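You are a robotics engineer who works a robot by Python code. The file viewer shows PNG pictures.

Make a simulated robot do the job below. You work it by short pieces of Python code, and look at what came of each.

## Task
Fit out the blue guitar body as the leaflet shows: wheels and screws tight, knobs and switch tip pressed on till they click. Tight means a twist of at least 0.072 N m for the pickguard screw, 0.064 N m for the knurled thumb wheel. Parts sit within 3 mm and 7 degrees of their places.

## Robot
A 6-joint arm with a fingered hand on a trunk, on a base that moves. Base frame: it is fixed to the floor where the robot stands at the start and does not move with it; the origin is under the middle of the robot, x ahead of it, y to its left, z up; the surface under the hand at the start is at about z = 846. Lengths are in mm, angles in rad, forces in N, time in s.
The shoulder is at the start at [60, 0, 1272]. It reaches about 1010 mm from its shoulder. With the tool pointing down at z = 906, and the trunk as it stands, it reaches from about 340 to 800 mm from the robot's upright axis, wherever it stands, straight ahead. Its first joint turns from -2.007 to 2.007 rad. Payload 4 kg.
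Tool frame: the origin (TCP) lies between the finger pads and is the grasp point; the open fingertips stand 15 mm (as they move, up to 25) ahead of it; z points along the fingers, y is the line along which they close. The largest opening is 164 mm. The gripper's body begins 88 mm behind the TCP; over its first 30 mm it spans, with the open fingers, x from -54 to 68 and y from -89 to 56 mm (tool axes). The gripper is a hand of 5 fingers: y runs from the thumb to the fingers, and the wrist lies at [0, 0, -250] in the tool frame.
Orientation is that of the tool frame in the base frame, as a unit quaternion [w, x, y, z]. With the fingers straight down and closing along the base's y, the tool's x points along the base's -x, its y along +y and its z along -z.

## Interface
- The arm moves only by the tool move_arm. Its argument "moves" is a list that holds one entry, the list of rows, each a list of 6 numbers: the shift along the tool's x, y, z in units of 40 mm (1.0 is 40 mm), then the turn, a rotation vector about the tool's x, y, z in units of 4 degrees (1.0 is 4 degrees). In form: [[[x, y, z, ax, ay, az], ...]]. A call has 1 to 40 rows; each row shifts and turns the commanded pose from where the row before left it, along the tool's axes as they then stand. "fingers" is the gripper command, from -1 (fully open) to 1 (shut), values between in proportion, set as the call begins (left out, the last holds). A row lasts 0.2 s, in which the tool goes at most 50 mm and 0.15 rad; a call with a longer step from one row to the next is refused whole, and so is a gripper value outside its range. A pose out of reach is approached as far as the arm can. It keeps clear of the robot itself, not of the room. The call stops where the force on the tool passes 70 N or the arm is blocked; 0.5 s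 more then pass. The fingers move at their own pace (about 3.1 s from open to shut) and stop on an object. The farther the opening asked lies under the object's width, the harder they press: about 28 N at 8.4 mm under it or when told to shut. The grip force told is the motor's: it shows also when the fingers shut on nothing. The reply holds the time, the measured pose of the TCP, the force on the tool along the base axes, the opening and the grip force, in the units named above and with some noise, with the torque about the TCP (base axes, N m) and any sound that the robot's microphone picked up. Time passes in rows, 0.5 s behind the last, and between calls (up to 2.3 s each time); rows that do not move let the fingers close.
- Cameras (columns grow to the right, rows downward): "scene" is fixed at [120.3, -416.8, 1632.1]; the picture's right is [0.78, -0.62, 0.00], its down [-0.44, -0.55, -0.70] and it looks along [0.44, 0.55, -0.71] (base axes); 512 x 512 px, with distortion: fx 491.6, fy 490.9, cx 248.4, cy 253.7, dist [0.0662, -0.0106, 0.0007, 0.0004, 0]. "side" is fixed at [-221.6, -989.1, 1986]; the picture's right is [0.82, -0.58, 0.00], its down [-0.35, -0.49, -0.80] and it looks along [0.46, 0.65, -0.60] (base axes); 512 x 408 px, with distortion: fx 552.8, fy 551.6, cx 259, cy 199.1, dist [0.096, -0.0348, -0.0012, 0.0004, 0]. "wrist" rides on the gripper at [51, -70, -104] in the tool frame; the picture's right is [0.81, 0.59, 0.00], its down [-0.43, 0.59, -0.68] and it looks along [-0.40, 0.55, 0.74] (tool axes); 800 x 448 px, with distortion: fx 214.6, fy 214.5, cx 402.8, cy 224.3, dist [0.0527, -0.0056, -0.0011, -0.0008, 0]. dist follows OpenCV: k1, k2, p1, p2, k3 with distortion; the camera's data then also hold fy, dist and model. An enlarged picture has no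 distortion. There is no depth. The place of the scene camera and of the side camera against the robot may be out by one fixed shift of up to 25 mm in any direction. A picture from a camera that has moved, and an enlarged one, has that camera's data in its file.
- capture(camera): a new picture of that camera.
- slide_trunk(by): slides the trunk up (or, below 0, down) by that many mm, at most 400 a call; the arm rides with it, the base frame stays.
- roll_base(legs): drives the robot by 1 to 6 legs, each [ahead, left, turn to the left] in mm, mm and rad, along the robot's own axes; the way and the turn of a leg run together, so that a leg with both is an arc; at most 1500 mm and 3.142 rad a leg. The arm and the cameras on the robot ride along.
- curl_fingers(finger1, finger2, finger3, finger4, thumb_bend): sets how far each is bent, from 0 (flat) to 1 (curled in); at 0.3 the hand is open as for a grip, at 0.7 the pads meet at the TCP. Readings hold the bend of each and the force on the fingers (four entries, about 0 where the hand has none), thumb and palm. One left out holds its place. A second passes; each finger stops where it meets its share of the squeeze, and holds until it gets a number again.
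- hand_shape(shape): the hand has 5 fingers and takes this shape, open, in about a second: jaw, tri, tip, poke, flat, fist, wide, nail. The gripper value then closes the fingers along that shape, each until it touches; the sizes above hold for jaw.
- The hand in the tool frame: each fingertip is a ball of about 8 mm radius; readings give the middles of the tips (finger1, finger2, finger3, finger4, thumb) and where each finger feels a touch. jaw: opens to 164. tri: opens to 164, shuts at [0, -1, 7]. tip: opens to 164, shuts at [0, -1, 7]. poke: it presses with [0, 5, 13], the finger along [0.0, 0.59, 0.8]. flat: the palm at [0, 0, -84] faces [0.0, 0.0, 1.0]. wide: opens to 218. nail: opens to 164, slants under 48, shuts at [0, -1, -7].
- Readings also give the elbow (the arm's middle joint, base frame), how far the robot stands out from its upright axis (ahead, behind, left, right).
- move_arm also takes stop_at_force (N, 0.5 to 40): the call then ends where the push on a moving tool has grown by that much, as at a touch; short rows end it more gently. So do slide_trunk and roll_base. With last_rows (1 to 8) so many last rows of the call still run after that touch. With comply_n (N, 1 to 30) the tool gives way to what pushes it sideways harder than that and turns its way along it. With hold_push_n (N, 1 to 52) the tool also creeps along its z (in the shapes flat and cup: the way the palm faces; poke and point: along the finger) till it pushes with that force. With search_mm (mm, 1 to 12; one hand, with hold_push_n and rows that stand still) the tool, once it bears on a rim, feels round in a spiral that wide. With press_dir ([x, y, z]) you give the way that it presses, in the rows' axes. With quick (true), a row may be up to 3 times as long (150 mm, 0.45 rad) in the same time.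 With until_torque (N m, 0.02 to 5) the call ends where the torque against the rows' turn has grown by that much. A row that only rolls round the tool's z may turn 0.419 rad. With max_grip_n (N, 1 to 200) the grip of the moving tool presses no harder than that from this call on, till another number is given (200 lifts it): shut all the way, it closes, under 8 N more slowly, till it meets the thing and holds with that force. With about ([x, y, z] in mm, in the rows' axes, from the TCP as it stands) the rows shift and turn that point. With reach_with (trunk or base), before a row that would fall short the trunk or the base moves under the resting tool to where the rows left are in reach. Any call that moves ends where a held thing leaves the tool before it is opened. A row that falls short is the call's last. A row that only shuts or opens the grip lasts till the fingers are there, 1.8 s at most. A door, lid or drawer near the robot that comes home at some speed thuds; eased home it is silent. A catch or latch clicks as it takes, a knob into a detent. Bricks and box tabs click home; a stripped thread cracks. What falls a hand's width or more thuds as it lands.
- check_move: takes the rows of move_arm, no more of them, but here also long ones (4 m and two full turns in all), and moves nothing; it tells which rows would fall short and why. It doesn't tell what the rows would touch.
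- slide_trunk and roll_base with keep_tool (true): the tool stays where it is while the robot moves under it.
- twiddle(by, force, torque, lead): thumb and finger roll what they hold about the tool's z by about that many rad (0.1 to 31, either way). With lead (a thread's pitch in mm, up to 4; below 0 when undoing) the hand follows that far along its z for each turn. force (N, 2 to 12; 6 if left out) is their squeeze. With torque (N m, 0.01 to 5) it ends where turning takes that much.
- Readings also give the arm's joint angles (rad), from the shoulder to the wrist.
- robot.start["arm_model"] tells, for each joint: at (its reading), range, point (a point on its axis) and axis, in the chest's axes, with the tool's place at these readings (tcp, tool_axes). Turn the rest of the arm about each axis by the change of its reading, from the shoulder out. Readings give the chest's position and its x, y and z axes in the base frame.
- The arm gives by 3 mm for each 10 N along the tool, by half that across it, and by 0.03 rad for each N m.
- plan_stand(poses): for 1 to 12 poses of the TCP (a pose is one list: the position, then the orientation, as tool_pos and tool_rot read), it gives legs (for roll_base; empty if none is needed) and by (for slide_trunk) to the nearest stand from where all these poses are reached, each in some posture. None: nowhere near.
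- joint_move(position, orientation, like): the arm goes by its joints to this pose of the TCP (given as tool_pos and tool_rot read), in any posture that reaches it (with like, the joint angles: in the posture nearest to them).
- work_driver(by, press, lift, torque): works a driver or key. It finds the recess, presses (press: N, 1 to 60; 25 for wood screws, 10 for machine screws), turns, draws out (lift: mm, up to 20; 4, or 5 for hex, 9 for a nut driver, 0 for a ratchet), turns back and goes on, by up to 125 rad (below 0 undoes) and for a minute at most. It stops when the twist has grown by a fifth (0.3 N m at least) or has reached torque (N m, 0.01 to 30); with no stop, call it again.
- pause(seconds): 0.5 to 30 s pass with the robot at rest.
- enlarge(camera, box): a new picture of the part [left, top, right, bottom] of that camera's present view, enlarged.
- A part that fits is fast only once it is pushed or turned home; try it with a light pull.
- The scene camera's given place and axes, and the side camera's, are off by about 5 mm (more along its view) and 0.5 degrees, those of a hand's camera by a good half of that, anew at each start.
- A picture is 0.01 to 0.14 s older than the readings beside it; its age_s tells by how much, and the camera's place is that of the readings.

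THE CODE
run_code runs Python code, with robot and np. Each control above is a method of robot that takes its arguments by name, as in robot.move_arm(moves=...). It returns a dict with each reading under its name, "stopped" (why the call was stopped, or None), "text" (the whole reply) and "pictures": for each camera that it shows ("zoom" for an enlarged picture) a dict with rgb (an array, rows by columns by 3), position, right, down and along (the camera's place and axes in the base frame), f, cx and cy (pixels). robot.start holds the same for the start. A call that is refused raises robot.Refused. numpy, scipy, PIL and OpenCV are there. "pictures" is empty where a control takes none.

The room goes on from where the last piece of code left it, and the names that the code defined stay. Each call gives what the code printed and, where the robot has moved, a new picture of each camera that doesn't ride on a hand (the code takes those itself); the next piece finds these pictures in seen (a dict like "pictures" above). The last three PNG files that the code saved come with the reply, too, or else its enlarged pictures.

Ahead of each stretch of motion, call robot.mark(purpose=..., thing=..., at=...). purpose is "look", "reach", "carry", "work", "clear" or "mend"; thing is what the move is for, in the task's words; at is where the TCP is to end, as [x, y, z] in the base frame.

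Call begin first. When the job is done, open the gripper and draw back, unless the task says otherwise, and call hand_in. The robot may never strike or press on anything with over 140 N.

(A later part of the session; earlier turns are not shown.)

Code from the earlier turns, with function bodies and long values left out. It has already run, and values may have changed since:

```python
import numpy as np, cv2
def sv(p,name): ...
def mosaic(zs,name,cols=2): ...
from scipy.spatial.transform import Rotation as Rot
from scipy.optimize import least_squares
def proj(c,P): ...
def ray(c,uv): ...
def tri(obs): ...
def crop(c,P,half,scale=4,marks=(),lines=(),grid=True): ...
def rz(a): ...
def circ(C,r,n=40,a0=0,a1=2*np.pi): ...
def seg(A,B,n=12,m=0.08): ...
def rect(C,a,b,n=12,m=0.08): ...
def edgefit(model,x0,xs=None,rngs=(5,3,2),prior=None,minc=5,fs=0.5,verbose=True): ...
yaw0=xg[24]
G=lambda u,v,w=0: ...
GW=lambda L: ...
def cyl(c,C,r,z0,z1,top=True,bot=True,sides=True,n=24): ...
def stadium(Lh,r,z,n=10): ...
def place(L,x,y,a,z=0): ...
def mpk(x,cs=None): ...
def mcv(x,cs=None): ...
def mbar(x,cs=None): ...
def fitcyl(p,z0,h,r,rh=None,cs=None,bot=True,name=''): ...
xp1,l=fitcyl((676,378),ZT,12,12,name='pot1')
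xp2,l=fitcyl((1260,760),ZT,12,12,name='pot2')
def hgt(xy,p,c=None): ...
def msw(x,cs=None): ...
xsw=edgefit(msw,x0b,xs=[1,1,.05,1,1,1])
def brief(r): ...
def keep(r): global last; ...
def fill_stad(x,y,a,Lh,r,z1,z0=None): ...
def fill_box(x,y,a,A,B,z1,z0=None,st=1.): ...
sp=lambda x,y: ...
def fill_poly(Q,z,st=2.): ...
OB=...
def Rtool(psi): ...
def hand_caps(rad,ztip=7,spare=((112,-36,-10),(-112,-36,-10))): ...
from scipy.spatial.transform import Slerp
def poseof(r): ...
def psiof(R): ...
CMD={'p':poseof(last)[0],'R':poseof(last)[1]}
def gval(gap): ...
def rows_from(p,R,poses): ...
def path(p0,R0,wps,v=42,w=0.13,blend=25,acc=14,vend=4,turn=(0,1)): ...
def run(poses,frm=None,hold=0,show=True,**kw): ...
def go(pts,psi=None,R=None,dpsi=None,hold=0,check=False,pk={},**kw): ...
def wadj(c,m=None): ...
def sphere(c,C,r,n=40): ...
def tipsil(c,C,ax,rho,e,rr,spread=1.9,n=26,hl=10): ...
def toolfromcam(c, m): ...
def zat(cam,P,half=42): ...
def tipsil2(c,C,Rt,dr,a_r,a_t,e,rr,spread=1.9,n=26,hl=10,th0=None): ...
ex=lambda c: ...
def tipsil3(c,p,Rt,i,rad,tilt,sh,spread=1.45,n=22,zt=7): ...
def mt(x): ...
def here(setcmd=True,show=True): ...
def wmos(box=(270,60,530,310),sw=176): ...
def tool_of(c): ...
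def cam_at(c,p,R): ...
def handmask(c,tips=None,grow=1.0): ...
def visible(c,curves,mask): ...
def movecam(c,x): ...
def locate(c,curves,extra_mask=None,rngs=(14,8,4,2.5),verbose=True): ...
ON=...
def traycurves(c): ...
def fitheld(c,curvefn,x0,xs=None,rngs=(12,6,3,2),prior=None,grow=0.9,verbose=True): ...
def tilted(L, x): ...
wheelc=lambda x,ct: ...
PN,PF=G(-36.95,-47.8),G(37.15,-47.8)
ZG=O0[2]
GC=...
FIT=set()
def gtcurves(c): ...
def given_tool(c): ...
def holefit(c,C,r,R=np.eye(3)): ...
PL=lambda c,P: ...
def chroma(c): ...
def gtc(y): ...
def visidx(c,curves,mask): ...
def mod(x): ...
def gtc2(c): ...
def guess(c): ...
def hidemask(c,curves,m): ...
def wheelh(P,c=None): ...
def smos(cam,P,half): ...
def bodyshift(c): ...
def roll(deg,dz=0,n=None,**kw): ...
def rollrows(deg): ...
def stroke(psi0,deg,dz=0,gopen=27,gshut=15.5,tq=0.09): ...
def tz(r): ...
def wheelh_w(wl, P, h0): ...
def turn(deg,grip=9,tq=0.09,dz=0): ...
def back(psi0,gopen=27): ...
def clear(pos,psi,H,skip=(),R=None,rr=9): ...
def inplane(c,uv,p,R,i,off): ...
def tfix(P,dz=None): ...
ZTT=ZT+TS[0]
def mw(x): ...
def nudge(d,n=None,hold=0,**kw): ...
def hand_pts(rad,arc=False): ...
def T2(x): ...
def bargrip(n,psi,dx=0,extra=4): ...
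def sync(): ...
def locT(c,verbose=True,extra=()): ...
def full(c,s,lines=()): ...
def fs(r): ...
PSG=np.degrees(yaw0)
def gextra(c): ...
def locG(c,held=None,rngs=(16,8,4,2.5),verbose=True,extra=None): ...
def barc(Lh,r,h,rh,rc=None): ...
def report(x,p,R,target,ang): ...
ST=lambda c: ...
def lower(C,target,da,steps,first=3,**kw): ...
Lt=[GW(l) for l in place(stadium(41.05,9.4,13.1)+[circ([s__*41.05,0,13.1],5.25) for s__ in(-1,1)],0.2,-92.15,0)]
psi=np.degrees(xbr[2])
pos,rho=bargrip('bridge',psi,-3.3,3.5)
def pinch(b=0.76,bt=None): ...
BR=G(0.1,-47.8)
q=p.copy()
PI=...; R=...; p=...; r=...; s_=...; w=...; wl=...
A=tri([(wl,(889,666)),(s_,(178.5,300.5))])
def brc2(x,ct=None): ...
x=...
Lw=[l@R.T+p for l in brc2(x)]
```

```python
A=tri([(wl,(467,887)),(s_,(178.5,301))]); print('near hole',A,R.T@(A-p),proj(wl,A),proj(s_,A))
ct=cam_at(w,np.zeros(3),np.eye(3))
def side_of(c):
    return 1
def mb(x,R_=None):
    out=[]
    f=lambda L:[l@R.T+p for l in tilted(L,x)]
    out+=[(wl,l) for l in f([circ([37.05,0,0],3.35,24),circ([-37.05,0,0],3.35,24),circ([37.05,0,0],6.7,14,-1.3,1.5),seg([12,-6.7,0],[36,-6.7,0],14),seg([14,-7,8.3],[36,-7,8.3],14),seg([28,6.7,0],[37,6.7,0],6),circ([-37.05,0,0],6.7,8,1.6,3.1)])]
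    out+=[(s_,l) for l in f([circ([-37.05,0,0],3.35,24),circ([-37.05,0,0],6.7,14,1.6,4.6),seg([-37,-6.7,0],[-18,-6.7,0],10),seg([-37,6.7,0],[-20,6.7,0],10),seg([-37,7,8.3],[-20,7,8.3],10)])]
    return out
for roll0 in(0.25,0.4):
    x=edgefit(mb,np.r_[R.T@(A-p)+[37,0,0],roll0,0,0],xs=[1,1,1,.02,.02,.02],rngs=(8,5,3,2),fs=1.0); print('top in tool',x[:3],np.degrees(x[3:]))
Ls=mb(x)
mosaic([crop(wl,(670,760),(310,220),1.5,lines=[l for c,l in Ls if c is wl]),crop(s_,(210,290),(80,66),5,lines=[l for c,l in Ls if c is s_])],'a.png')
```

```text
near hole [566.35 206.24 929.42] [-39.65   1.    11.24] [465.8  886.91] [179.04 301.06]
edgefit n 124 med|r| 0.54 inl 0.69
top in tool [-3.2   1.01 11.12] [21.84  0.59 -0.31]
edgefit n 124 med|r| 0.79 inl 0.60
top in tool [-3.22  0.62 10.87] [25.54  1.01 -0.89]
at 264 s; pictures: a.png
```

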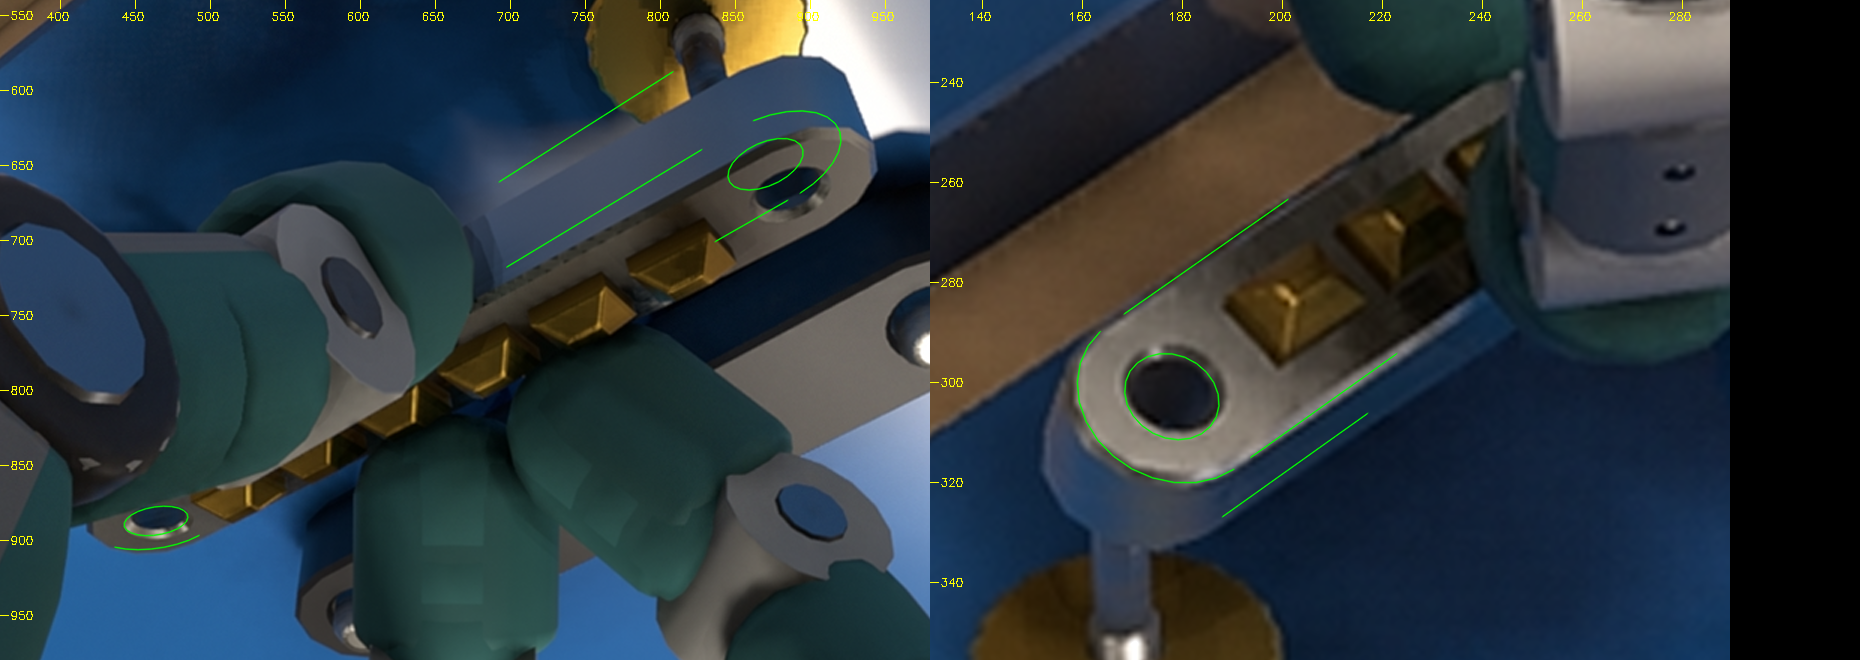

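```python
d=ray(wl,(887,666)); o=wl['position']; b_=d@(o-A); c_=(o-A)@(o-A)-74.1**2; ts=[-b_+s__*np.sqrt(b_*b_-c_) for s__ in(-1,1)]
Bs=[o+t*d for t in ts]; print([R.T@(B-p) for B in Bs]); B=min(Bs,key=lambda B:abs(B[2]-A[2]))
a_,b2=R.T@(A-p),R.T@(B-p); ex=(b2-a_)/74.1
def posefrom(ex,roll_):
    ey=np.cross([0,0,1],ex); ey/=np.linalg.norm(ey); M=np.c_[ex,ey,np.cross(ex,ey)]@Rot.from_rotvec([roll_,0,0]).as_matrix(); return Rot.from_matrix(M).as_rotvec()
for roll0 in(0.25,0.4):
    x=edgefit(mb,np.r_[(a_+b2)/2,posefrom(ex,roll0)],xs=[1,1,1,.02,.02,.02],rngs=(6,4,3,2),fs=1.0); print('top in tool',x[:3],np.degrees(x[3:]))
Ls=mb(x)
mosaic([crop(wl,(670,760),(310,220),1.5,lines=[l for c,l in Ls if c is wl]),crop(s_,(210,290),(80,66),5,lines=[l for c,l in Ls if c is s_])],'a.png')
```

```text
[array([34.39,  3.87, 10.41]), array([31.53, 14.17, 27.07])]
edgefit n 156 med|r| 0.57 inl 0.70
top in tool [-2.94  1.6   9.6 ] [18.1   2.76  0.34]
edgefit n 152 med|r| 0.47 inl 0.76
top in tool [-2.96  1.61  9.63] [18.04  2.67  0.45]
at 264 s; pictures: a.png
```

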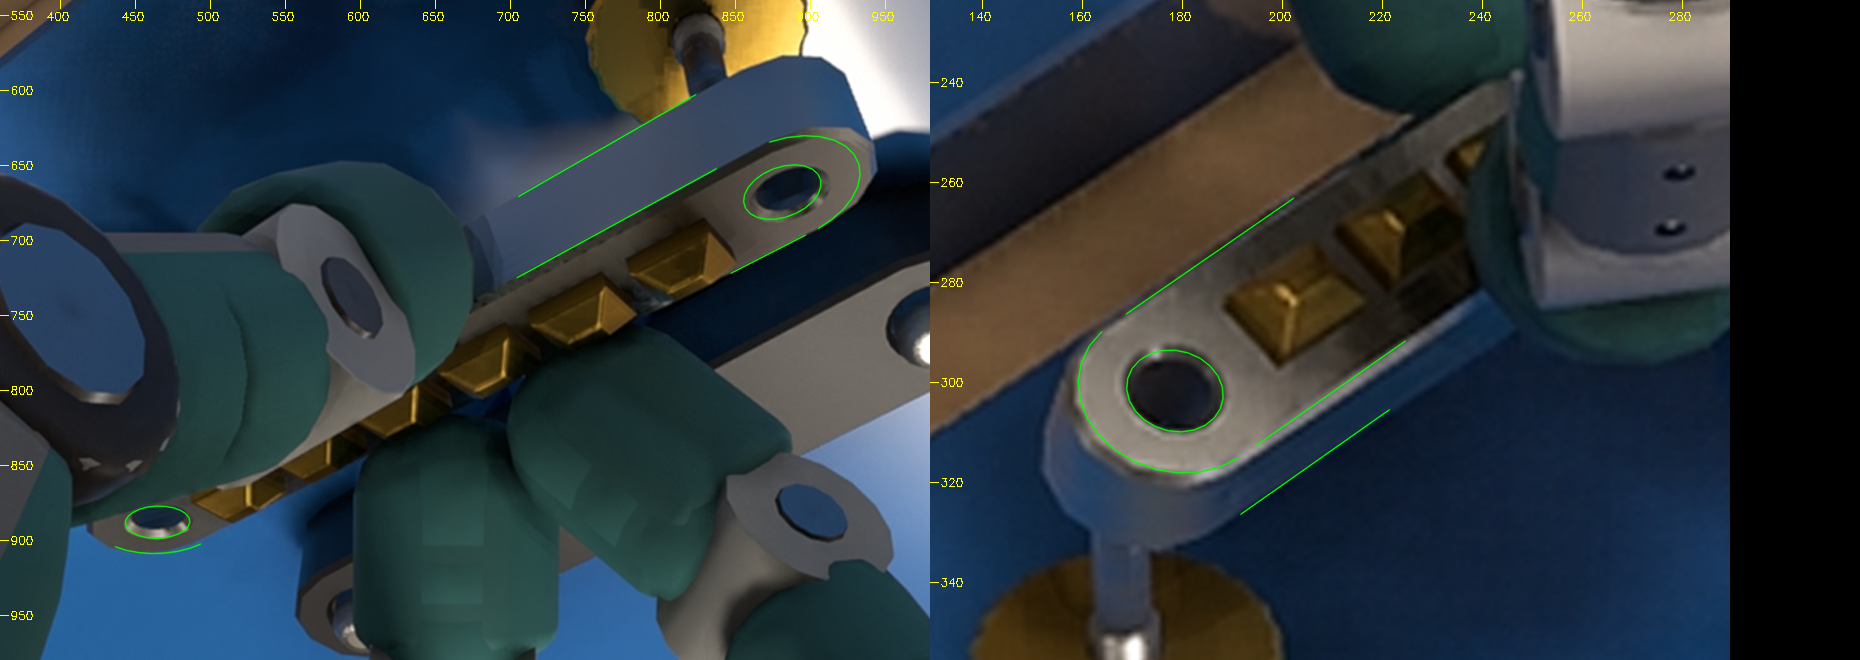

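```python
def toolfor(x,top,psi_part):
    Rn=Rtool(psi_part)@Rot.from_rotvec(x[3:6]).as_matrix().T; return np.asarray(top,float)-Rn@x[:3],Rn
def interp(p0,R0,p1,R1,n,about=np.zeros(3)):
    sl=Slerp([0,1],Rot.from_matrix([R0,R1])); a0,a1=p0+R0@about,p1+R1@about; out=[]
    for t in np.linspace(0,1,n+1)[1:]:
        f=0.5*t+0.5*t*t*(3-2*t); Q=sl(f).as_matrix(); out.append((a0+(a1-a0)*f-Q@about,Q))
    return out
x[4]*=0.8
p1,R1=toolfor(x,[*BR[:2],ZG+23.3+8.3+3.5],PSG-180)
tipsw=np.array(last['fingertips'])@R1.T+p1; print(tipsw-[0,0,ZG+15])
CMD['p'],CMD['R']=p.copy(),R.copy()
r=run(interp(p,R,p1,R1,6,x[:3]),hold=1); fs(r)
w=wmos((250,30,550,330)); wl=locG(w,held=[np.vstack(brc2(x))],extra=[l+[0,0,1] for l in Lt[:4]]); p,R=tool_of(wl); s_=zat('scene',BR+[0,0,25])
x1=edgefit(mb,x,xs=[1,1,1,.02,.02,.02],rngs=(6,4,3,2),fs=1.0); print('top in tool',x1[:3],np.degrees(x1[3:]))
C,da,Rk=report(x1,p,R,BR,PSG); Ls=mb(x1)
mosaic([crop(wl,(660,680),(360,300),1.1,lines=[l for c,l in Ls if c is wl]+PI(wl)+wl['V']),crop(s_,BR+[0,0,25],(130,110),3,lines=[l for c,l in Ls if c is s_]+PI(s_))],'a.png')
```

```text
[[709.54 269.92  23.58]
 [611.11 205.69  25.99]
 [595.69 203.49  26.99]
 [485.85 241.29  32.62]
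 [601.48 225.22  19.34]]
t 265.9 pos [599.4 221.6 934.2] psi -172.4 z-axis [0.002, -0.315, -0.949] F [-0.1, 0.2, -1.4] T [-0.02, 0.0, 0.02] gap 102.5 grip 3.9 stopped: None
   bend [0.0, 0.67, 0.67, 0.0, 0.7] forces [0.0, 2.1, 2.2, 0.0, 4.1, 0.0] tips [[113.2, -36.6, -11.1], [7.6, 12.0, 6.4], [-8.0, 12.4, 6.1], [-112.5, -35.6, -11.3], [0.7, -9.7, 6.6]] touch [None, [10.2, 8.5, 13.5], [-10.0, 8.4, 14.1], None, [0.0, -4.9, 8.7]]
edgefit n 175 med|r| 0.88 inl 0.51
located [602.32 218.21 938.08] psi -172.27 z-axis [0.0033, -0.3136] shift [ 0.88 -0.77  0.35] [ 0.   -0.03  0.13] minus reading [ 2.92 -3.39  3.88] minus cmd [0.3  0.16 0.67]
edgefit n 164 med|r| 0.61 inl 0.68
top in tool [-3.15  1.95 10.25] [17.8   2.67  0.44]
part top [599.47 212.78 929.08] target [599.31 213.17 893.77] error [ 0.16 -0.39] turn needed -0.08 part tilt [ 0.61 -0.28]
at 266 s; pictures: scene, side, a.png
```

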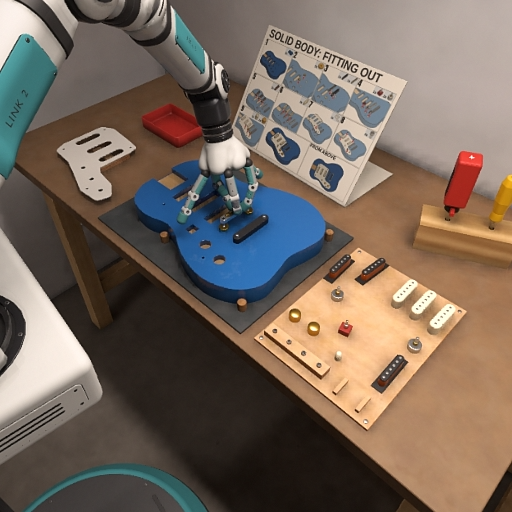

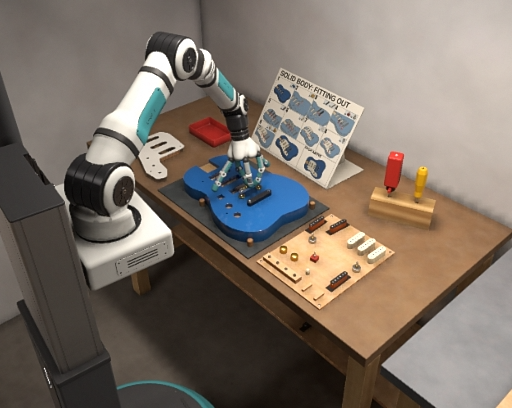

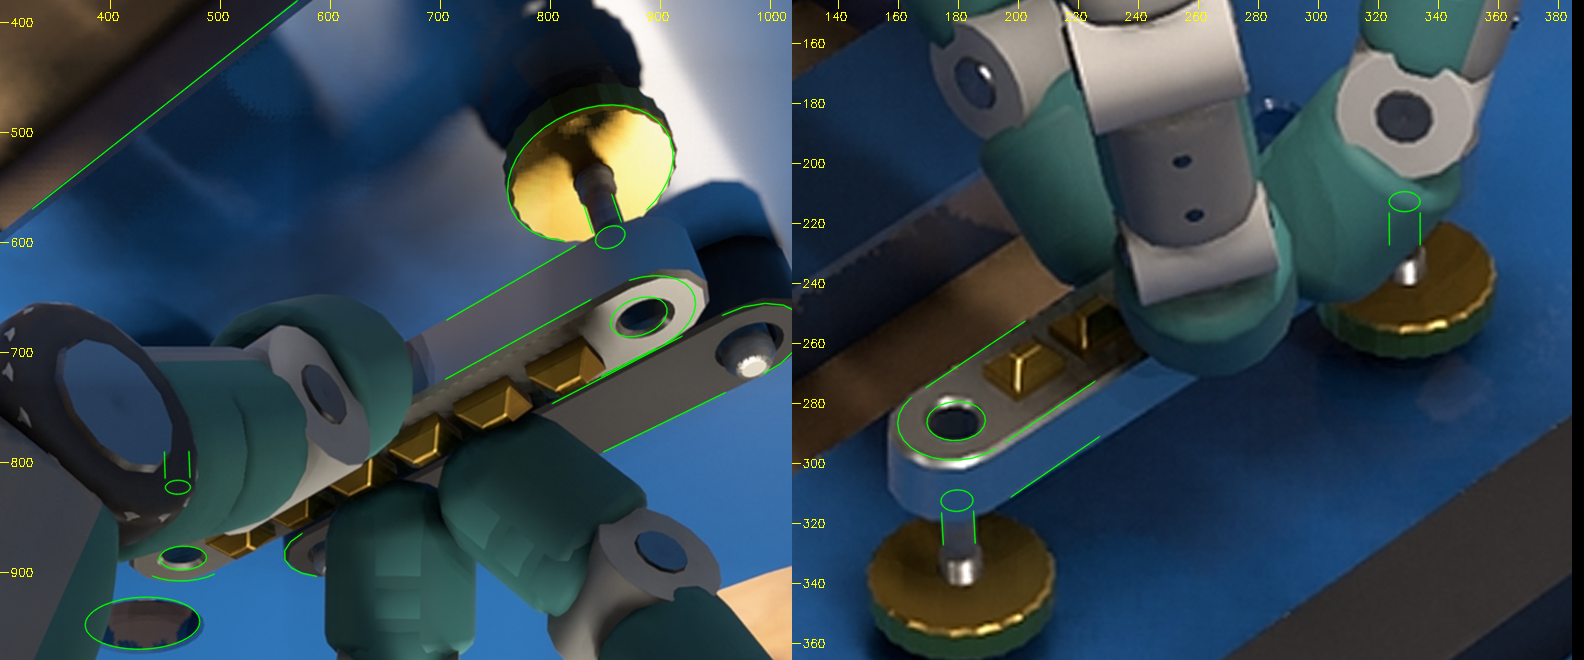

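```python
r=lower(C,BR+[0,-0.15,0],0,[1.5,3,4.5,6,8,10,12,13.5,15,16,17],stop_at_force=2); fs(r)
s_=zat('scene',BR+[0,0,15]); w=zat('wrist',BR+[0,0,15],70)
Lb=[GW(l) for l in place(stadium(37.05,6.8,19.8)+[circ([s__*37.05,0,19.8],3.3) for s__ in(-1,1)],0.1,-47.8,0)]
mosaic([w['rgb'],crop(s_,BR+[0,0,15],(150,112),2,lines=Lb)],'a.png')
```

```text
t 268.5 pos [598.2 222.1 920.6] psi -172.4 z-axis [0.002, -0.315, -0.949] F [0.0, 0.5, -0.9] T [-0.04, 0.0, 0.03] gap 102.5 grip 4.7 stopped: stopped in row 10: the force on the tool changed by as much as was asked; the commanded pose now lies on the row's line, as far along as the tool got
   bend [0.0, 0.67, 0.67, 0.0, 0.7] forces [0.0, 1.8, 2.5, 0.0, 4.2, 0.0] tips [[113.2, -36.6, -11.1], [7.6, 12.0, 6.4], [-8.0, 12.4, 6.1], [-112.5, -35.6, -11.3], [0.7, -9.7, 6.6]] touch [None, [9.5, 9.3, 14.3], [-9.5, 8.2, 13.5], None, [-0.1, -5.2, 9.7]]
at 269 s; pictures: scene, side, a.png
```

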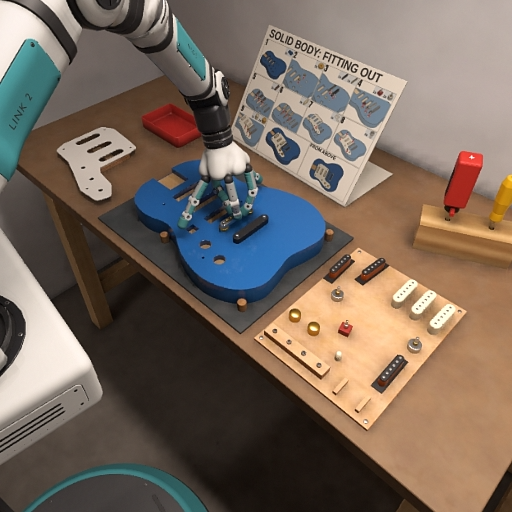

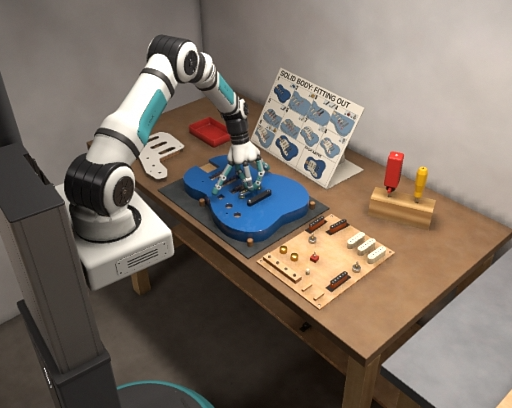

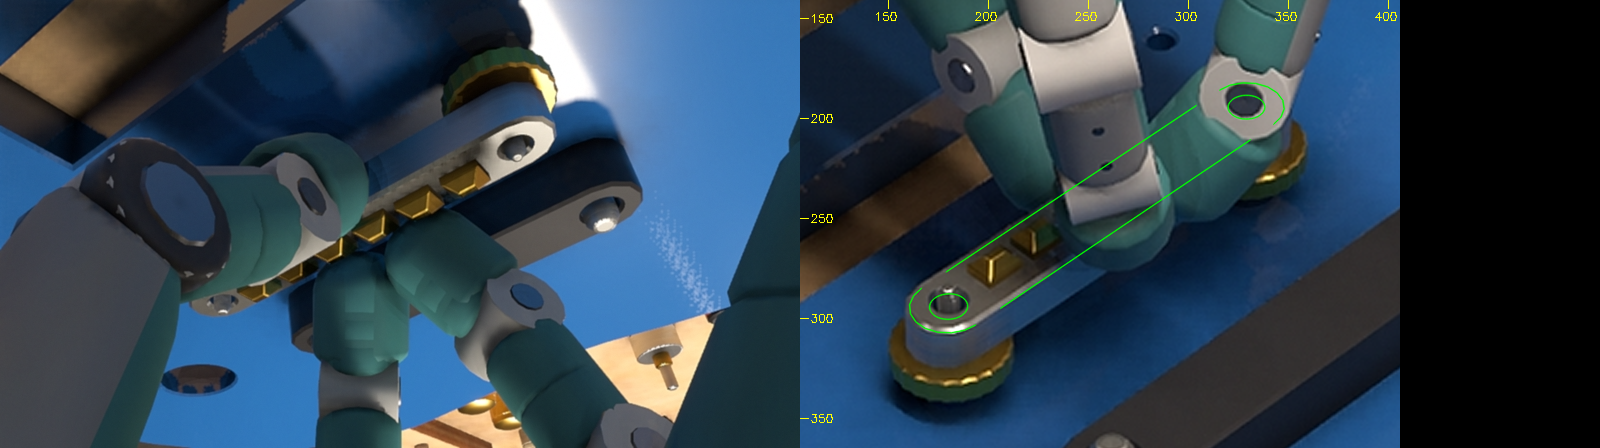

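```python
FIT.add('bridge'); OB['bridgeG']=fill_stad(*BR[:2],yaw0,37,7,ZG+24,ZG+11)
SW=G(*GC['sw']); P1=G(*GC['P1']); P2=G(*GC['P2'])
H=hand_pts(15,True)
def scan(pos,skip,step=10,H=H): return {a:min(clear(pos,a,H,skip))[0] for a in range(-220,61,step)}
for n,c in(('switch',T2(xsw)),('pot1',T2(xp1)),('pot2',T2(xp2))):
    print(n,c,scan(np.r_[c,ZTT+33],[n]+(['switch'] if n!='switch' else [])))
for n,c in(('SW',SW),('P1',P1),('P2',P2)): print(n,c,scan(np.r_[c[:2],ZG+20],['body']))
```

```text
switch [ 596.68 -118.19] {-220: 1.1, -210: 2.5, -200: 8.1, -190: 8.0, -180: 5.6, -170: 3.4, -160: 5.5, -150: 2.0, -140: 0.1, -130: 8.4, -120: 12.5, -110: 15.7, -100: 14.2, -90: 4.3, -80: 0.2, -70: -0.8, -60: -0.8, -50: 7.4, -40: 1.6, -30: 5.5, -20: 3.3, -10: 5.5, 0: 3.2, 10: 5.3, 20: 12.3, 30: 13.5, 40: 20.5, 50: 6.8, 60: 1.4}
pot1 [644.07 -52.69] {-220: -5.0, -210: 0.8, -200: -3.4, -190: -1.9, -180: 2.5, -170: -3.0, -160: -3.4, -150: 1.1, -140: 1.1, -130: -7.5, -120: -7.3, -110: -7.5, -100: -7.3, -90: -7.5, -80: -5.4, -70: -2.0, -60: 5.9, -50: 20.6, -40: 6.3, -30: -1.0, -20: 1.4, -10: 1.9, 0: 1.1, 10: 0.6, 20: -3.4, 30: 3.2, 40: 3.8, 50: -3.4, 60: -1.8}
pot2 [ 666.01 -220.15] {-220: 13.8, -210: 7.0, -200: -4.4, -190: -4.4, -180: 0.8, -170: -4.4, -160: -4.1, -150: -2.8, -140: -4.4, -130: 1.9, -120: 17.6, -110: 16.7, -100: 14.5, -90: 13.4, -80: 13.4, -70: 14.7, -60: 16.9, -50: 18.1, -40: 18.9, -30: 13.8, -20: -0.6, -10: -3.4, 0: 4.6, 10: 1.1, 20: -4.4, 30: -3.1, 40: -3.9, 50: -4.4, 60: -0.3}
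SW [511.5  254.67 893.77] {-220: -8.7, -210: -0.5, -200: 18.4, -190: 25.7, -180: 22.3, -170: 20.8, -160: 21.6, -150: 24.1, -140: 28.0, -130: 30.9, -120: 26.5, -110: 22.9, -100: 20.9, -90: 21.3, -80: 23.5, -70: 27.1, -60: 14.4, -50: -1.8, -40: -6.8, -30: -2.5, -20: -3.6, -10: -8.9, 0: -7.9, 10: 6.9, 20: 25.9, 30: 24.2, 40: 21.4, 50: 20.8, 60: 22.5}
P1 [506.25 198.47 893.77] {-220: -7.1, -210: -6.9, -200: 1.6, -190: -8.6, -180: -1.8, -170: 12.9, -160: 23.4, -150: 21.3, -140: 16.9, -130: 13.4, -120: 11.4, -110: 11.5, -100: 13.7, -90: 17.6, -80: 22.1, -70: 17.7, -60: 14.1, -50: 11.6, -40: 11.4, -30: 13.1, -20: 7.0, -10: -5.2, 0: -7.1, 10: -1.8, 20: -4.8, 30: -8.5, 40: 4.3, 50: 18.5, 60: 23.5}
P2 [502.6  144.63 893.77] {-220: 27.9, -210: 24.1, -200: 8.2, -190: -7.0, -180: -7.1, -170: 0.1, -160: -8.5, -150: -8.5, -140: -0.6, -130: 14.5, -120: 22.1, -110: 21.1, -100: 21.6, -90: 23.4, -80: 26.4, -70: 28.4, -60: 24.8, -50: 22.4, -40: 21.2, -30: 21.3, -20: 23.0, -10: 25.7, 0: 29.5, 10: 17.8, 20: 1.7, 30: -7.2, 40: -5.6, 50: -6.1, 60: -8.5}
at 269 s; pictures: none, as the robot has not moved
```

```python
OFF=np.array([2.0,-3.2,4.0])
robot.mark(purpose='clear',thing='bridge',at=[*BR[:2],960])
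sync(); r=run([],hold=1,fingers=gval(26),show=False); fs(r)
c=T2(xsw); psi=-110; pos=np.r_[c,ZTT+26.5+6.5]
robot.mark(purpose='reach',thing='switch',at=list(pos))
p=CMD['p']
r=go([p+[0,0,40],[pos[0],pos[1]+25,962],[*pos[:2],908]],psi,pk=dict(blend=45,turn=(0.08,0.85)),hold=1)
w=wmos((250,30,550,330)); wl=locT(w); p,R=tool_of(wl); s_=zat('scene',BR+[0,0,15])
mosaic([full(wl,0.5,wl['V']+cyl(wl,c,2.25,ZTT+21,ZTT+33,bot=False)),crop(s_,BR+[0,-10,15],(130,130),2.6,lines=Lb)],'a.png')
```

```text
bend [0.0, 0.63, 0.64, 0.0, 0.64] forces [0.1, 0.1, 0.0, 0.1, 0.1, 0.1] tips [[113.2, -36.6, -11.1], [11.7, 18.1, 6.9], [-12.0, 16.7, 6.8], [-112.5, -35.6, -11.3], [-0.9, -21.7, 6.8]] touch None
t 274.4 pos [ 594.7 -113.7  901.6] psi -110.0 z-axis [-0.001, 0.004, -1.0] F [-0.7, 0.1, -0.2] T [-0.01, -0.04, 0.02] gap 25.5 grip 0.1 stopped: None
edgefit n 193 med|r| 0.75 inl 0.64
located [ 597.35 -117.95  905.79] psi -109.96 z-axis [0.0048, 0.0033] shift [-0.01 -1.47  0.03] [-0.1  -0.34  0.05] minus reading [ 2.65 -4.25  4.19] minus cmd [ 0.67  0.24 -2.21]
at 274 s; pictures: scene, side, a.png
```

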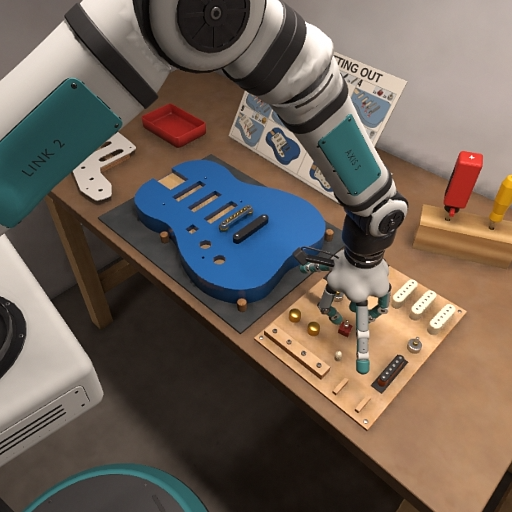

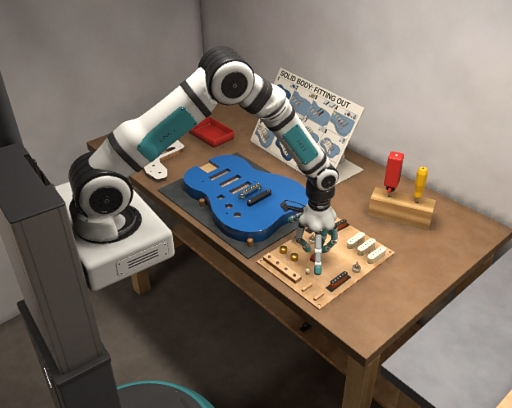

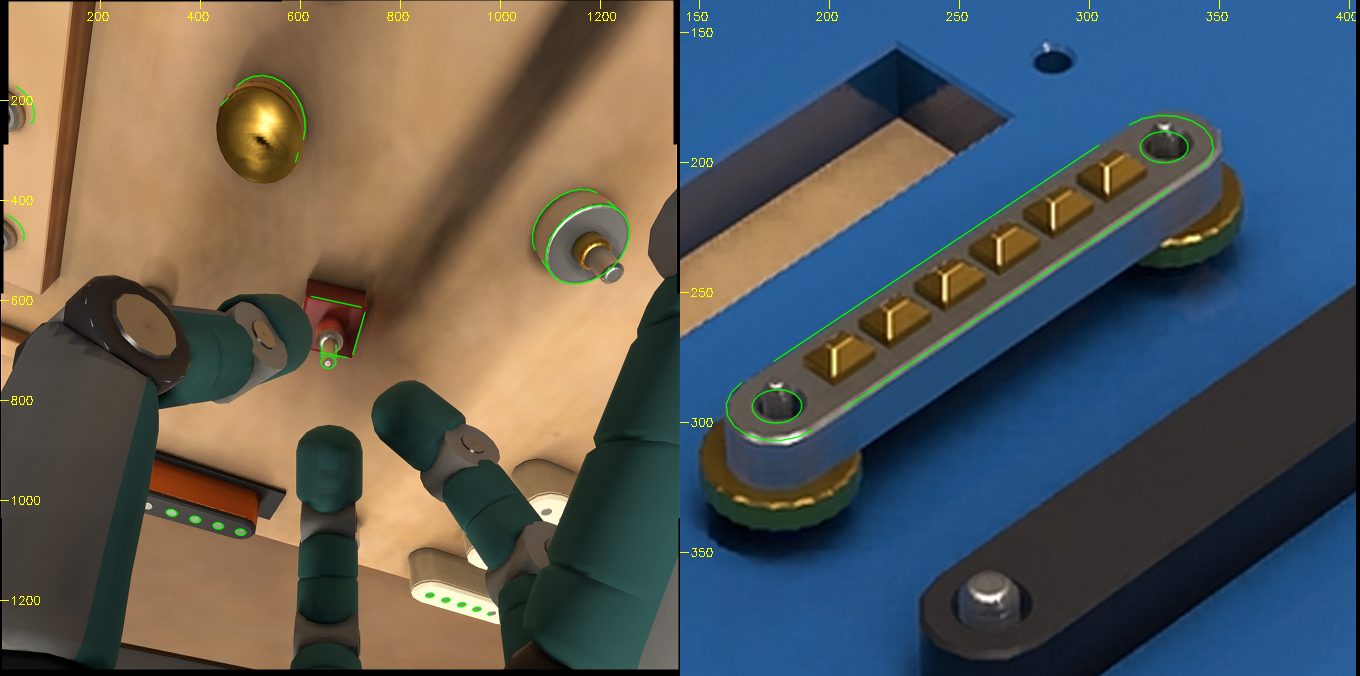

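```python
CMD['p']=p.copy()
r=go([pos+[0,0,12],pos],psi,fingers=gval(14),stop_at_force=3,pk=dict(v=10,blend=6,vend=3))
w=wmos((250,30,550,330)); wl=locT(w); p,R=tool_of(wl); print('off',p-pos)
if np.linalg.norm((p-pos)[:2])>0.9: CMD['p']=p.copy(); r=run([(pos,CMD['R'])])
r=run([],hold=4,fingers=1,max_grip_n=6); fs(r)
w=wmos((320,110,490,290),150); sv(full(w,0.7),'a.png')
```

```text
t 275.7 pos [ 594.8 -114.4  880.4] psi -110.0 z-axis [-0.002, 0.006, -1.0] F [0.4, 0.0, 0.0] T [-0.01, -0.03, -0.01] gap 12.3 grip 0.1 stopped: None
edgefit n 151 med|r| 0.90 inl 0.54
located [ 596.2  -118.32  883.91] psi -109.82 z-axis [0.0023, 0.0057] shift [-0.65 -0.94 -0.13] [ 0.01 -0.22  0.2 ] minus reading [ 1.4  -3.92  3.51] minus cmd [-0.48 -0.13 -0.29]
off [-0.48 -0.13 -0.29]
t 277.4 pos [ 595.  -114.4  880.7] psi -110.0 z-axis [-0.001, 0.004, -1.0] F [0.8, -0.4, 1.5] T [-0.01, -0.01, 0.02] gap 0.1 grip 4.6 stopped: None
   bend [0.17, 0.69, 0.69, 0.17, 0.7] forces [0.0, 3.5, 1.9, 0.0, 4.9, 0.0] tips [[99.5, -33.1, -0.7], [5.1, 5.7, 8.2], [-6.7, 7.2, 7.1], [-99.3, -31.7, 0.5], [-0.3, -7.1, 6.5]] touch [None, [0.3, 2.5, 9.7], [-2.8, 2.0, 6.7], None, [-1.5, -1.8, 7.0]]
at 277 s; pictures: scene, side, a.png
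```

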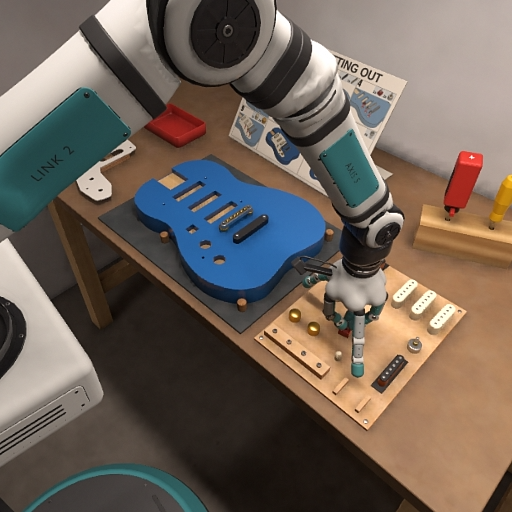

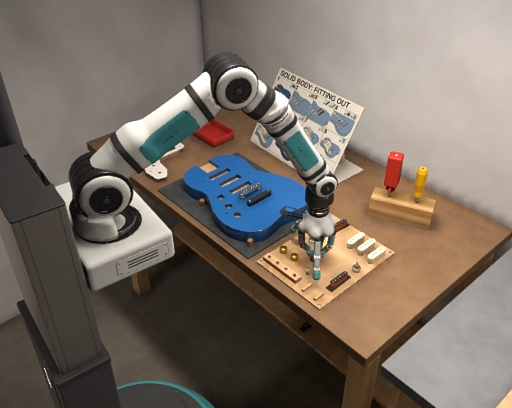

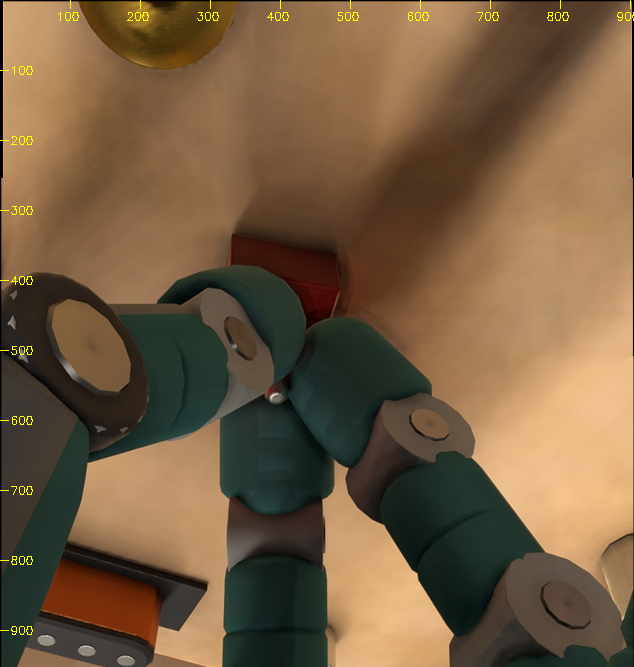

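```python
ON.discard('switch'); OB.pop('switch')
robot.mark(purpose='carry',thing='switch into its pocket',at=[*SW[:2],ZG+20])
q=CMD['p'].copy(); psi2=psi-(np.degrees(xsw[2])-PSG)
r=go([q+[0,0,85],[SW[0]+8,SW[1]-70,970],[*SW[:2],ZG+42]],psi2,hold=2,pk=dict(blend=40,turn=(0.15,0.85),acc=7,v=36)); fs(r); print(r['mean force'])
w=wmos((250,30,550,330)); wl=locG(w,held=[np.vstack(rect([0,0,20],34,34)+rect([0,0,33],34,34))]); p,R=tool_of(wl); s_=zat('scene',SW+[0,0,15]); d_=zat('side',SW+[0,0,15])
def boxc(x): # x: middle of the top face (world), tilt x,y, yaw
    Rk=Rot.from_rotvec([x[3],x[4],0]).as_matrix()@rz(x[5]); T=rect([0,0,0],19.8,19.8,10); B=rect([0,0,-13.4],19.8,19.8,10)
    Vv=[seg([sx*9.9,sy*9.9,0],[sx*9.9,sy*9.9,-13.4],8,0.12) for sx,sy in((-1,-1),(1,-1),(1,1),(-1,1))]
    return [l@Rk.T+x[:3] for l in T+B+Vv]
x0=np.r_[p+R@[-1,0.5,19.6],0,0,yaw0]; L=boxc(x0)
mosaic([crop(wl,x0[:3],(150,150),1.8,lines=L+wl['V']),crop(s_,x0[:3]-[0,0,8],(68,68),4,lines=L),crop(d_,x0[:3]-[0,0,8],(54,54),5,lines=L)],'a.png',3)
```

```text
t 282.2 pos [509.6 257.9 932.9] psi -123.7 z-axis [0.0, 0.0, -1.0] F [0.8, 0.3, 0.2] T [0.0, -0.02, 0.0] gap 0.1 grip 4.0 stopped: None
   bend [0.21, 0.69, 0.69, 0.15, 0.7] forces [0.0, 3.0, 2.7, 0.1, 4.7, 0.1] tips [[95.3, -30.9, 0.7], [5.1, 5.7, 8.2], [-6.5, 7.2, 7.1], [-102.0, -33.3, -0.8], [-0.3, -7.1, 6.5]] touch [None, [-0.1, 1.8, 8.4], [-3.5, 1.9, 6.8], None, [-0.9, -0.9, 7.4]]
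[0.02, 0.18, -0.28]
edgefit n 143 med|r| 0.61 inl 0.76
located [511.92 254.55 937.32] psi -123.69 z-axis [-0.001, 0.0014] shift [-0.1   0.59  0.17] [-0.01  0.01 -0.05] minus reading [ 2.32 -3.35  4.42] minus cmd [ 0.41 -0.12  1.54]
at 282 s; pictures: scene, side, a.png
```

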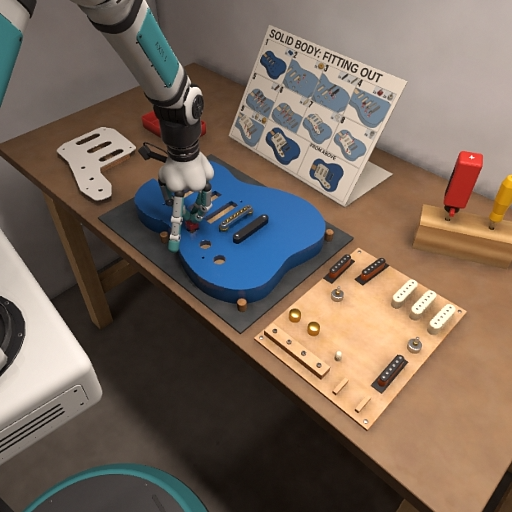

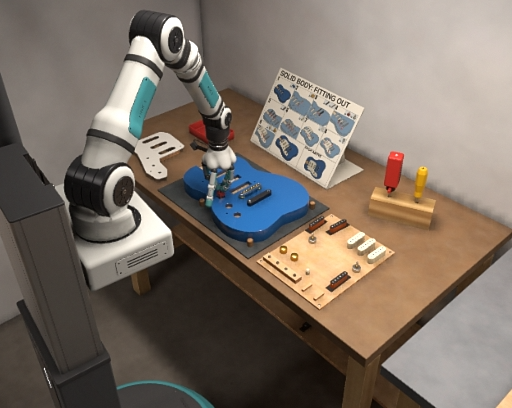

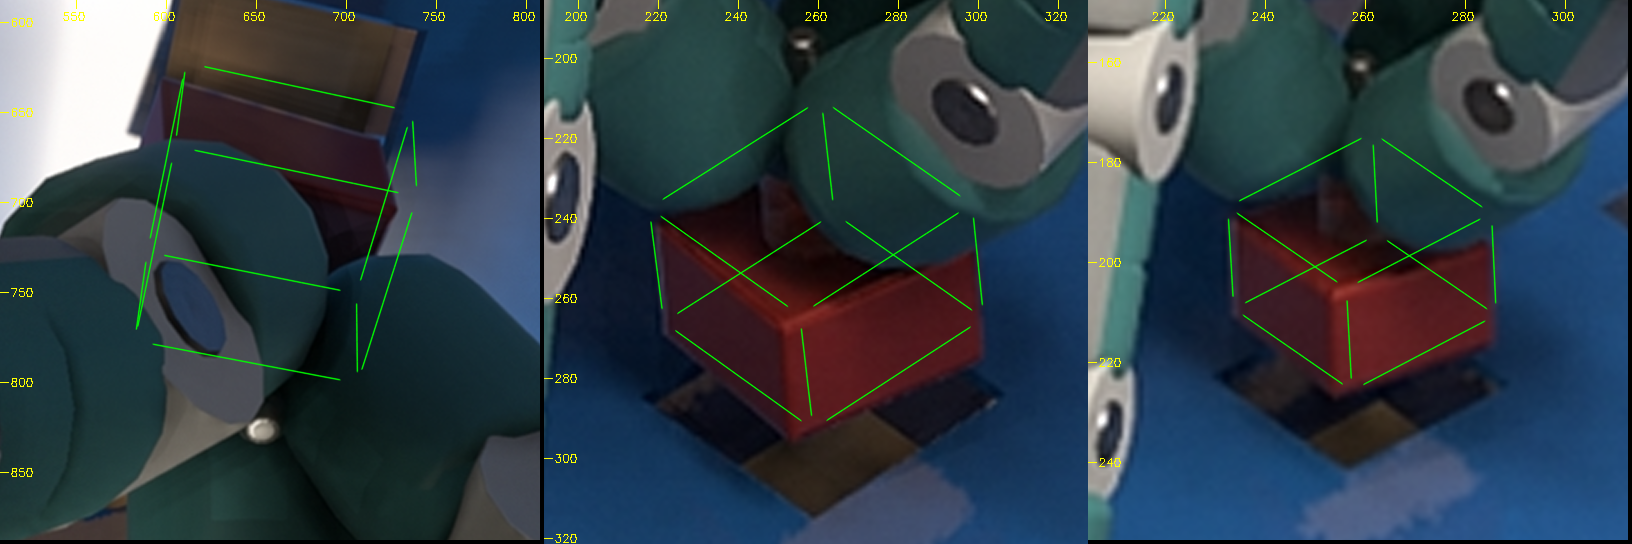

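```python
def Rw(x): return Rot.from_rotvec([x[3],x[4],0]).as_matrix()@rz(x[5])
def ptfit(ob,x0):
    f=lambda x:np.concatenate([proj(c,Rw(x)@np.array(P,float)+x[:3])-uv for c,P,uv in ob]); s=least_squares(f,x0,x_scale=[1,1,1,.02,.02,.02]); print('ptfit res',np.round(s.fun,1)); return s.x
a=9.9;h=13.4
ob=[(s_,(-a,a,0),(219.5,240)),(s_,(-a,a,-h),(221.5,268.5)),(s_,(-a,-a,0),(251.5,266.5)),(s_,(-a,-a,-h),(253.3,295.5)),(s_,(a,-a,-h),(301.5,274.5)),(s_,(0,0,19.8),(256.3,196)),
(d_,(-a,a,0),(233,190.5)),(d_,(-a,-a,0),(254,205.5)),(d_,(-a,-a,-h),(254.5,226.5)),(d_,(a,-a,-h),(286,216.5)),(d_,(0,0,19.8),(258.8,160.8)),
(wl,(-a,a,-h),(597.5,632)),(wl,(a,a,-h),(721,665)),(wl,(a,a,0),(728,705)),(wl,(0,0,19.8),(653,826))]
xs_=ptfit(ob,x0); print(xs_[:3],np.degrees(xs_[3:])); Cb=xs_[:3]+Rw(xs_)@[0,0,-h]; print('bottom',Cb,'target',SW,'yaw err',np.degrees(xs_[5]-yaw0))
L=boxc(xs_)
mosaic([crop(wl,x0[:3],(150,150),1.5,lines=L[:1]+L[2:3]+L[6:7]),crop(s_,x0[:3]-[0,0,8],(56,56),4,lines=L)],'a.png',2)
```

```text
ptfit res [-0.8 -0.3  0.1  2.2  0.5 -0.6  1.4  1.4 -0.5  0.2 -1.5 -1.  -0.  -0.4 -0.1  0.1 -0.   1.  -0.5 -0.4 -0.6 -1.   0.9 -0.5 -1.5 -1.7  1.2  2.1  0.2  0.5]
[510.52 251.34 917.7 ] [-4.03  3.98  1.79]
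bottom [509.6  250.4  904.37] target [511.5  254.67 893.77] yaw err -5.161742374553887
at 282 s; pictures: a.png
```

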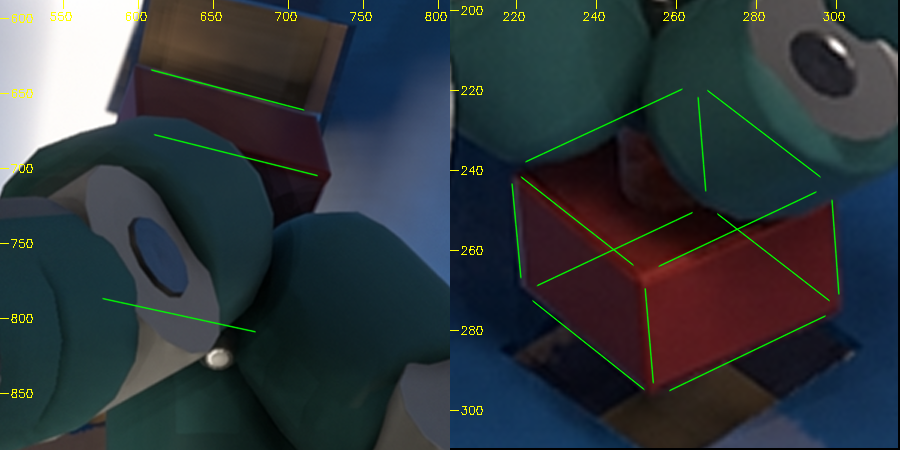

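```python
def movepart(C,Rk,C1,Rk1,n=4,hold=1,**kw):
    D=Rk1@Rk.T; CMD['p'],CMD['R']=p.copy(),R.copy()
    return run(interp(p,R,np.asarray(C1,float)+D@(p-C),D@R,n,R.T@(C-p)),hold=hold,**kw)
xin=(R.T@(xs_[:3]-p),R.T@Rw(xs_))
r=movepart(xs_[:3],Rw(xs_),[*SW[:2],ZG+13.4+4],rz(yaw0)); fs(r)
w=wmos((250,30,550,330)); wl=locG(w,held=[np.vstack(rect([0,0,20],34,34)+rect([0,0,33],34,34))]); p,R=tool_of(wl); s_=zat('scene',SW+[0,0,15]); d_=zat('side',SW+[0,0,15])
def toX(C,Rk):
    yaw=np.arctan2(Rk[1,0],Rk[0,0]); t=Rot.from_matrix(Rk@rz(yaw).T).as_rotvec(); return np.r_[C,t[:2],yaw]
x0=toX(p+R@xin[0],R@xin[1])
def mbox(x):
    L=boxc(x); return [(c,L[i]) for c in(s_,d_) for i in(0,3,4,7,8,9,11)]+[(wl,L[6]),(wl,L[10])]
xs2=edgefit(mbox,x0,xs=[1,1,1,.02,.02,.02],rngs=(5,3,2),prior=lambda x:np.r_[(x[:3]-x0[:3])/1,(x[3:]-x0[3:])/0.02]); print(x0[:3],np.degrees(x0[3:]),xs2[:3],np.degrees(xs2[3:])); Cb=xs2[:3]+Rw(xs2)@[0,0,-h]; print('bottom',Cb,'target',SW)
Ls=mbox(xs2); PK=[GW(l) for l in rect([*GC['sw'],0],21.5,21.5)]
mosaic([crop(c,x0[:3]-[0,0,8],hh,sc,lines=[l for cc,l in Ls if cc is c]+(PK if c is wl else [])) for c,hh,sc in((wl,120,2),(s_,60,4),(d_,48,5))],'a.png',3)
```

```text
t 283.4 pos [509.4 258.6 927.4] psi -118.6 z-axis [0.061, 0.081, -0.995] F [0.7, 0.1, 0.4] T [0.0, 0.02, 0.0] gap 0.1 grip 3.8 stopped: None
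   bend [0.21, 0.69, 0.69, 0.15, 0.7] forces [0.1, 2.5, 3.0, 0.1, 4.5, 0.0] tips [[95.3, -30.9, 0.7], [5.1, 5.7, 8.2], [-6.5, 7.2, 7.1], [-102.0, -33.3, -0.8], [0.6, -6.8, 6.3]] touch [None, [0.5, 2.7, 7.6], [-3.1, 1.6, 7.2], None, [-1.0, -1.7, 6.9]]
edgefit n 160 med|r| 0.53 inl 0.73
located [511.97 256.55 930.9 ] psi -118.54 z-axis [0.0607, 0.0814] shift [0.85 1.1  0.02] [-0.   -0.01  0.06] minus reading [ 2.57 -2.05  3.5 ] minus cmd [ 0.61  0.06 -0.11]
edgefit n 134 med|r| 0.48 inl 0.81
[512.1  254.81 911.05] [0.23 0.05 6.98] [511.28 255.54 912.12] [1.94 0.92 6.  ]
bottom [511.06 256.   898.73] target [511.5  254.67 893.77]
at 283 s; pictures: scene, side, a.png
```

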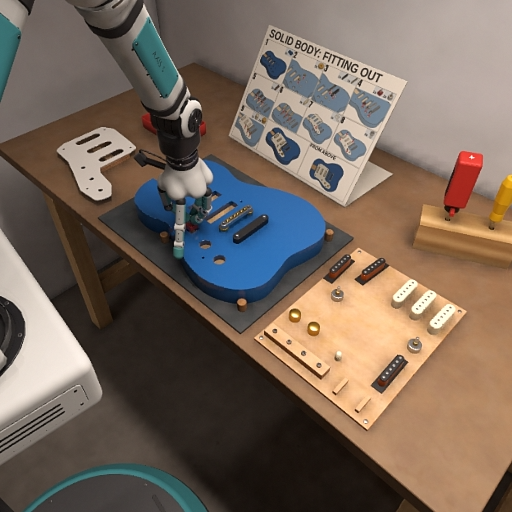

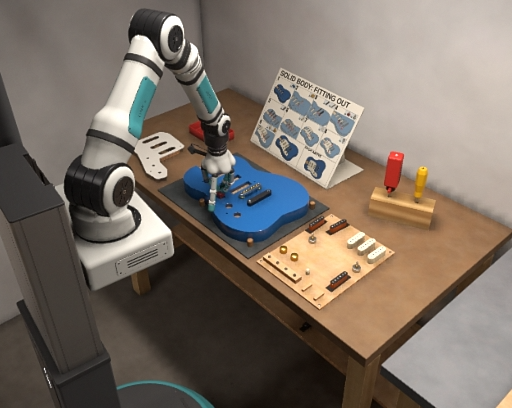

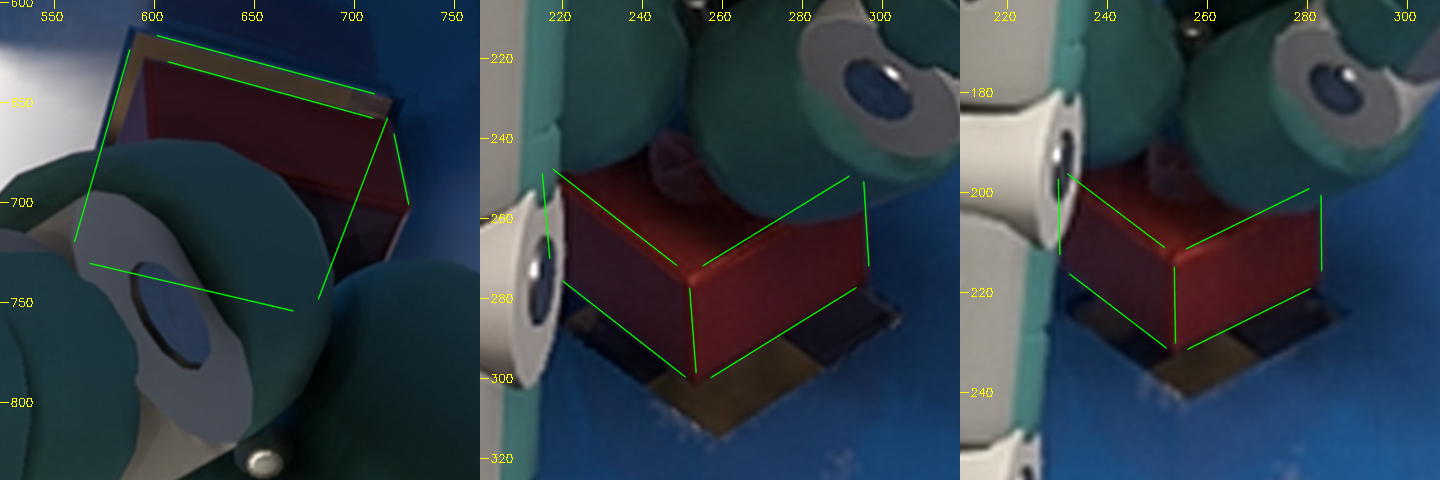

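```python
r=lower(Cb,SW,0.9,[1,2.5,4,5.5,7,9,11.5,14,16,17.5,18.5,19.5],stop_at_force=2); fs(r)
s_=zat('scene',SW+[0,0,10]); w=zat('wrist',SW+[0,0,5],50)
mosaic([w['rgb'],crop(s_,SW+[0,0,8],(75,56),4,lines=PK)],'a.png')
```

```text
t 286.2 pos [510.7 257.9 910.6] psi -117.7 z-axis [0.06, 0.078, -0.995] F [-0.5, 0.1, 1.6] T [-0.01, -0.01, 0.01] gap 0.1 grip 4.5 stopped: stopped in row 12: the force on the tool changed by as much as was asked; the commanded pose now lies on the row's line, as far along as the tool got
   bend [0.22, 0.69, 0.7, 0.17, 0.7] forces [0.1, 2.6, 4.1, 0.0, 5.4, 0.0] tips [[94.4, -30.8, 1.7], [5.1, 5.7, 8.2], [-6.1, 6.6, 6.1], [-98.4, -32.0, 0.2], [0.6, -6.8, 6.3]] touch [None, [0.1, 1.3, 7.7], [-2.7, 1.6, 7.0], None, [-1.2, -2.4, 7.8]]
at 286 s; pictures: scene, side, a.png
```

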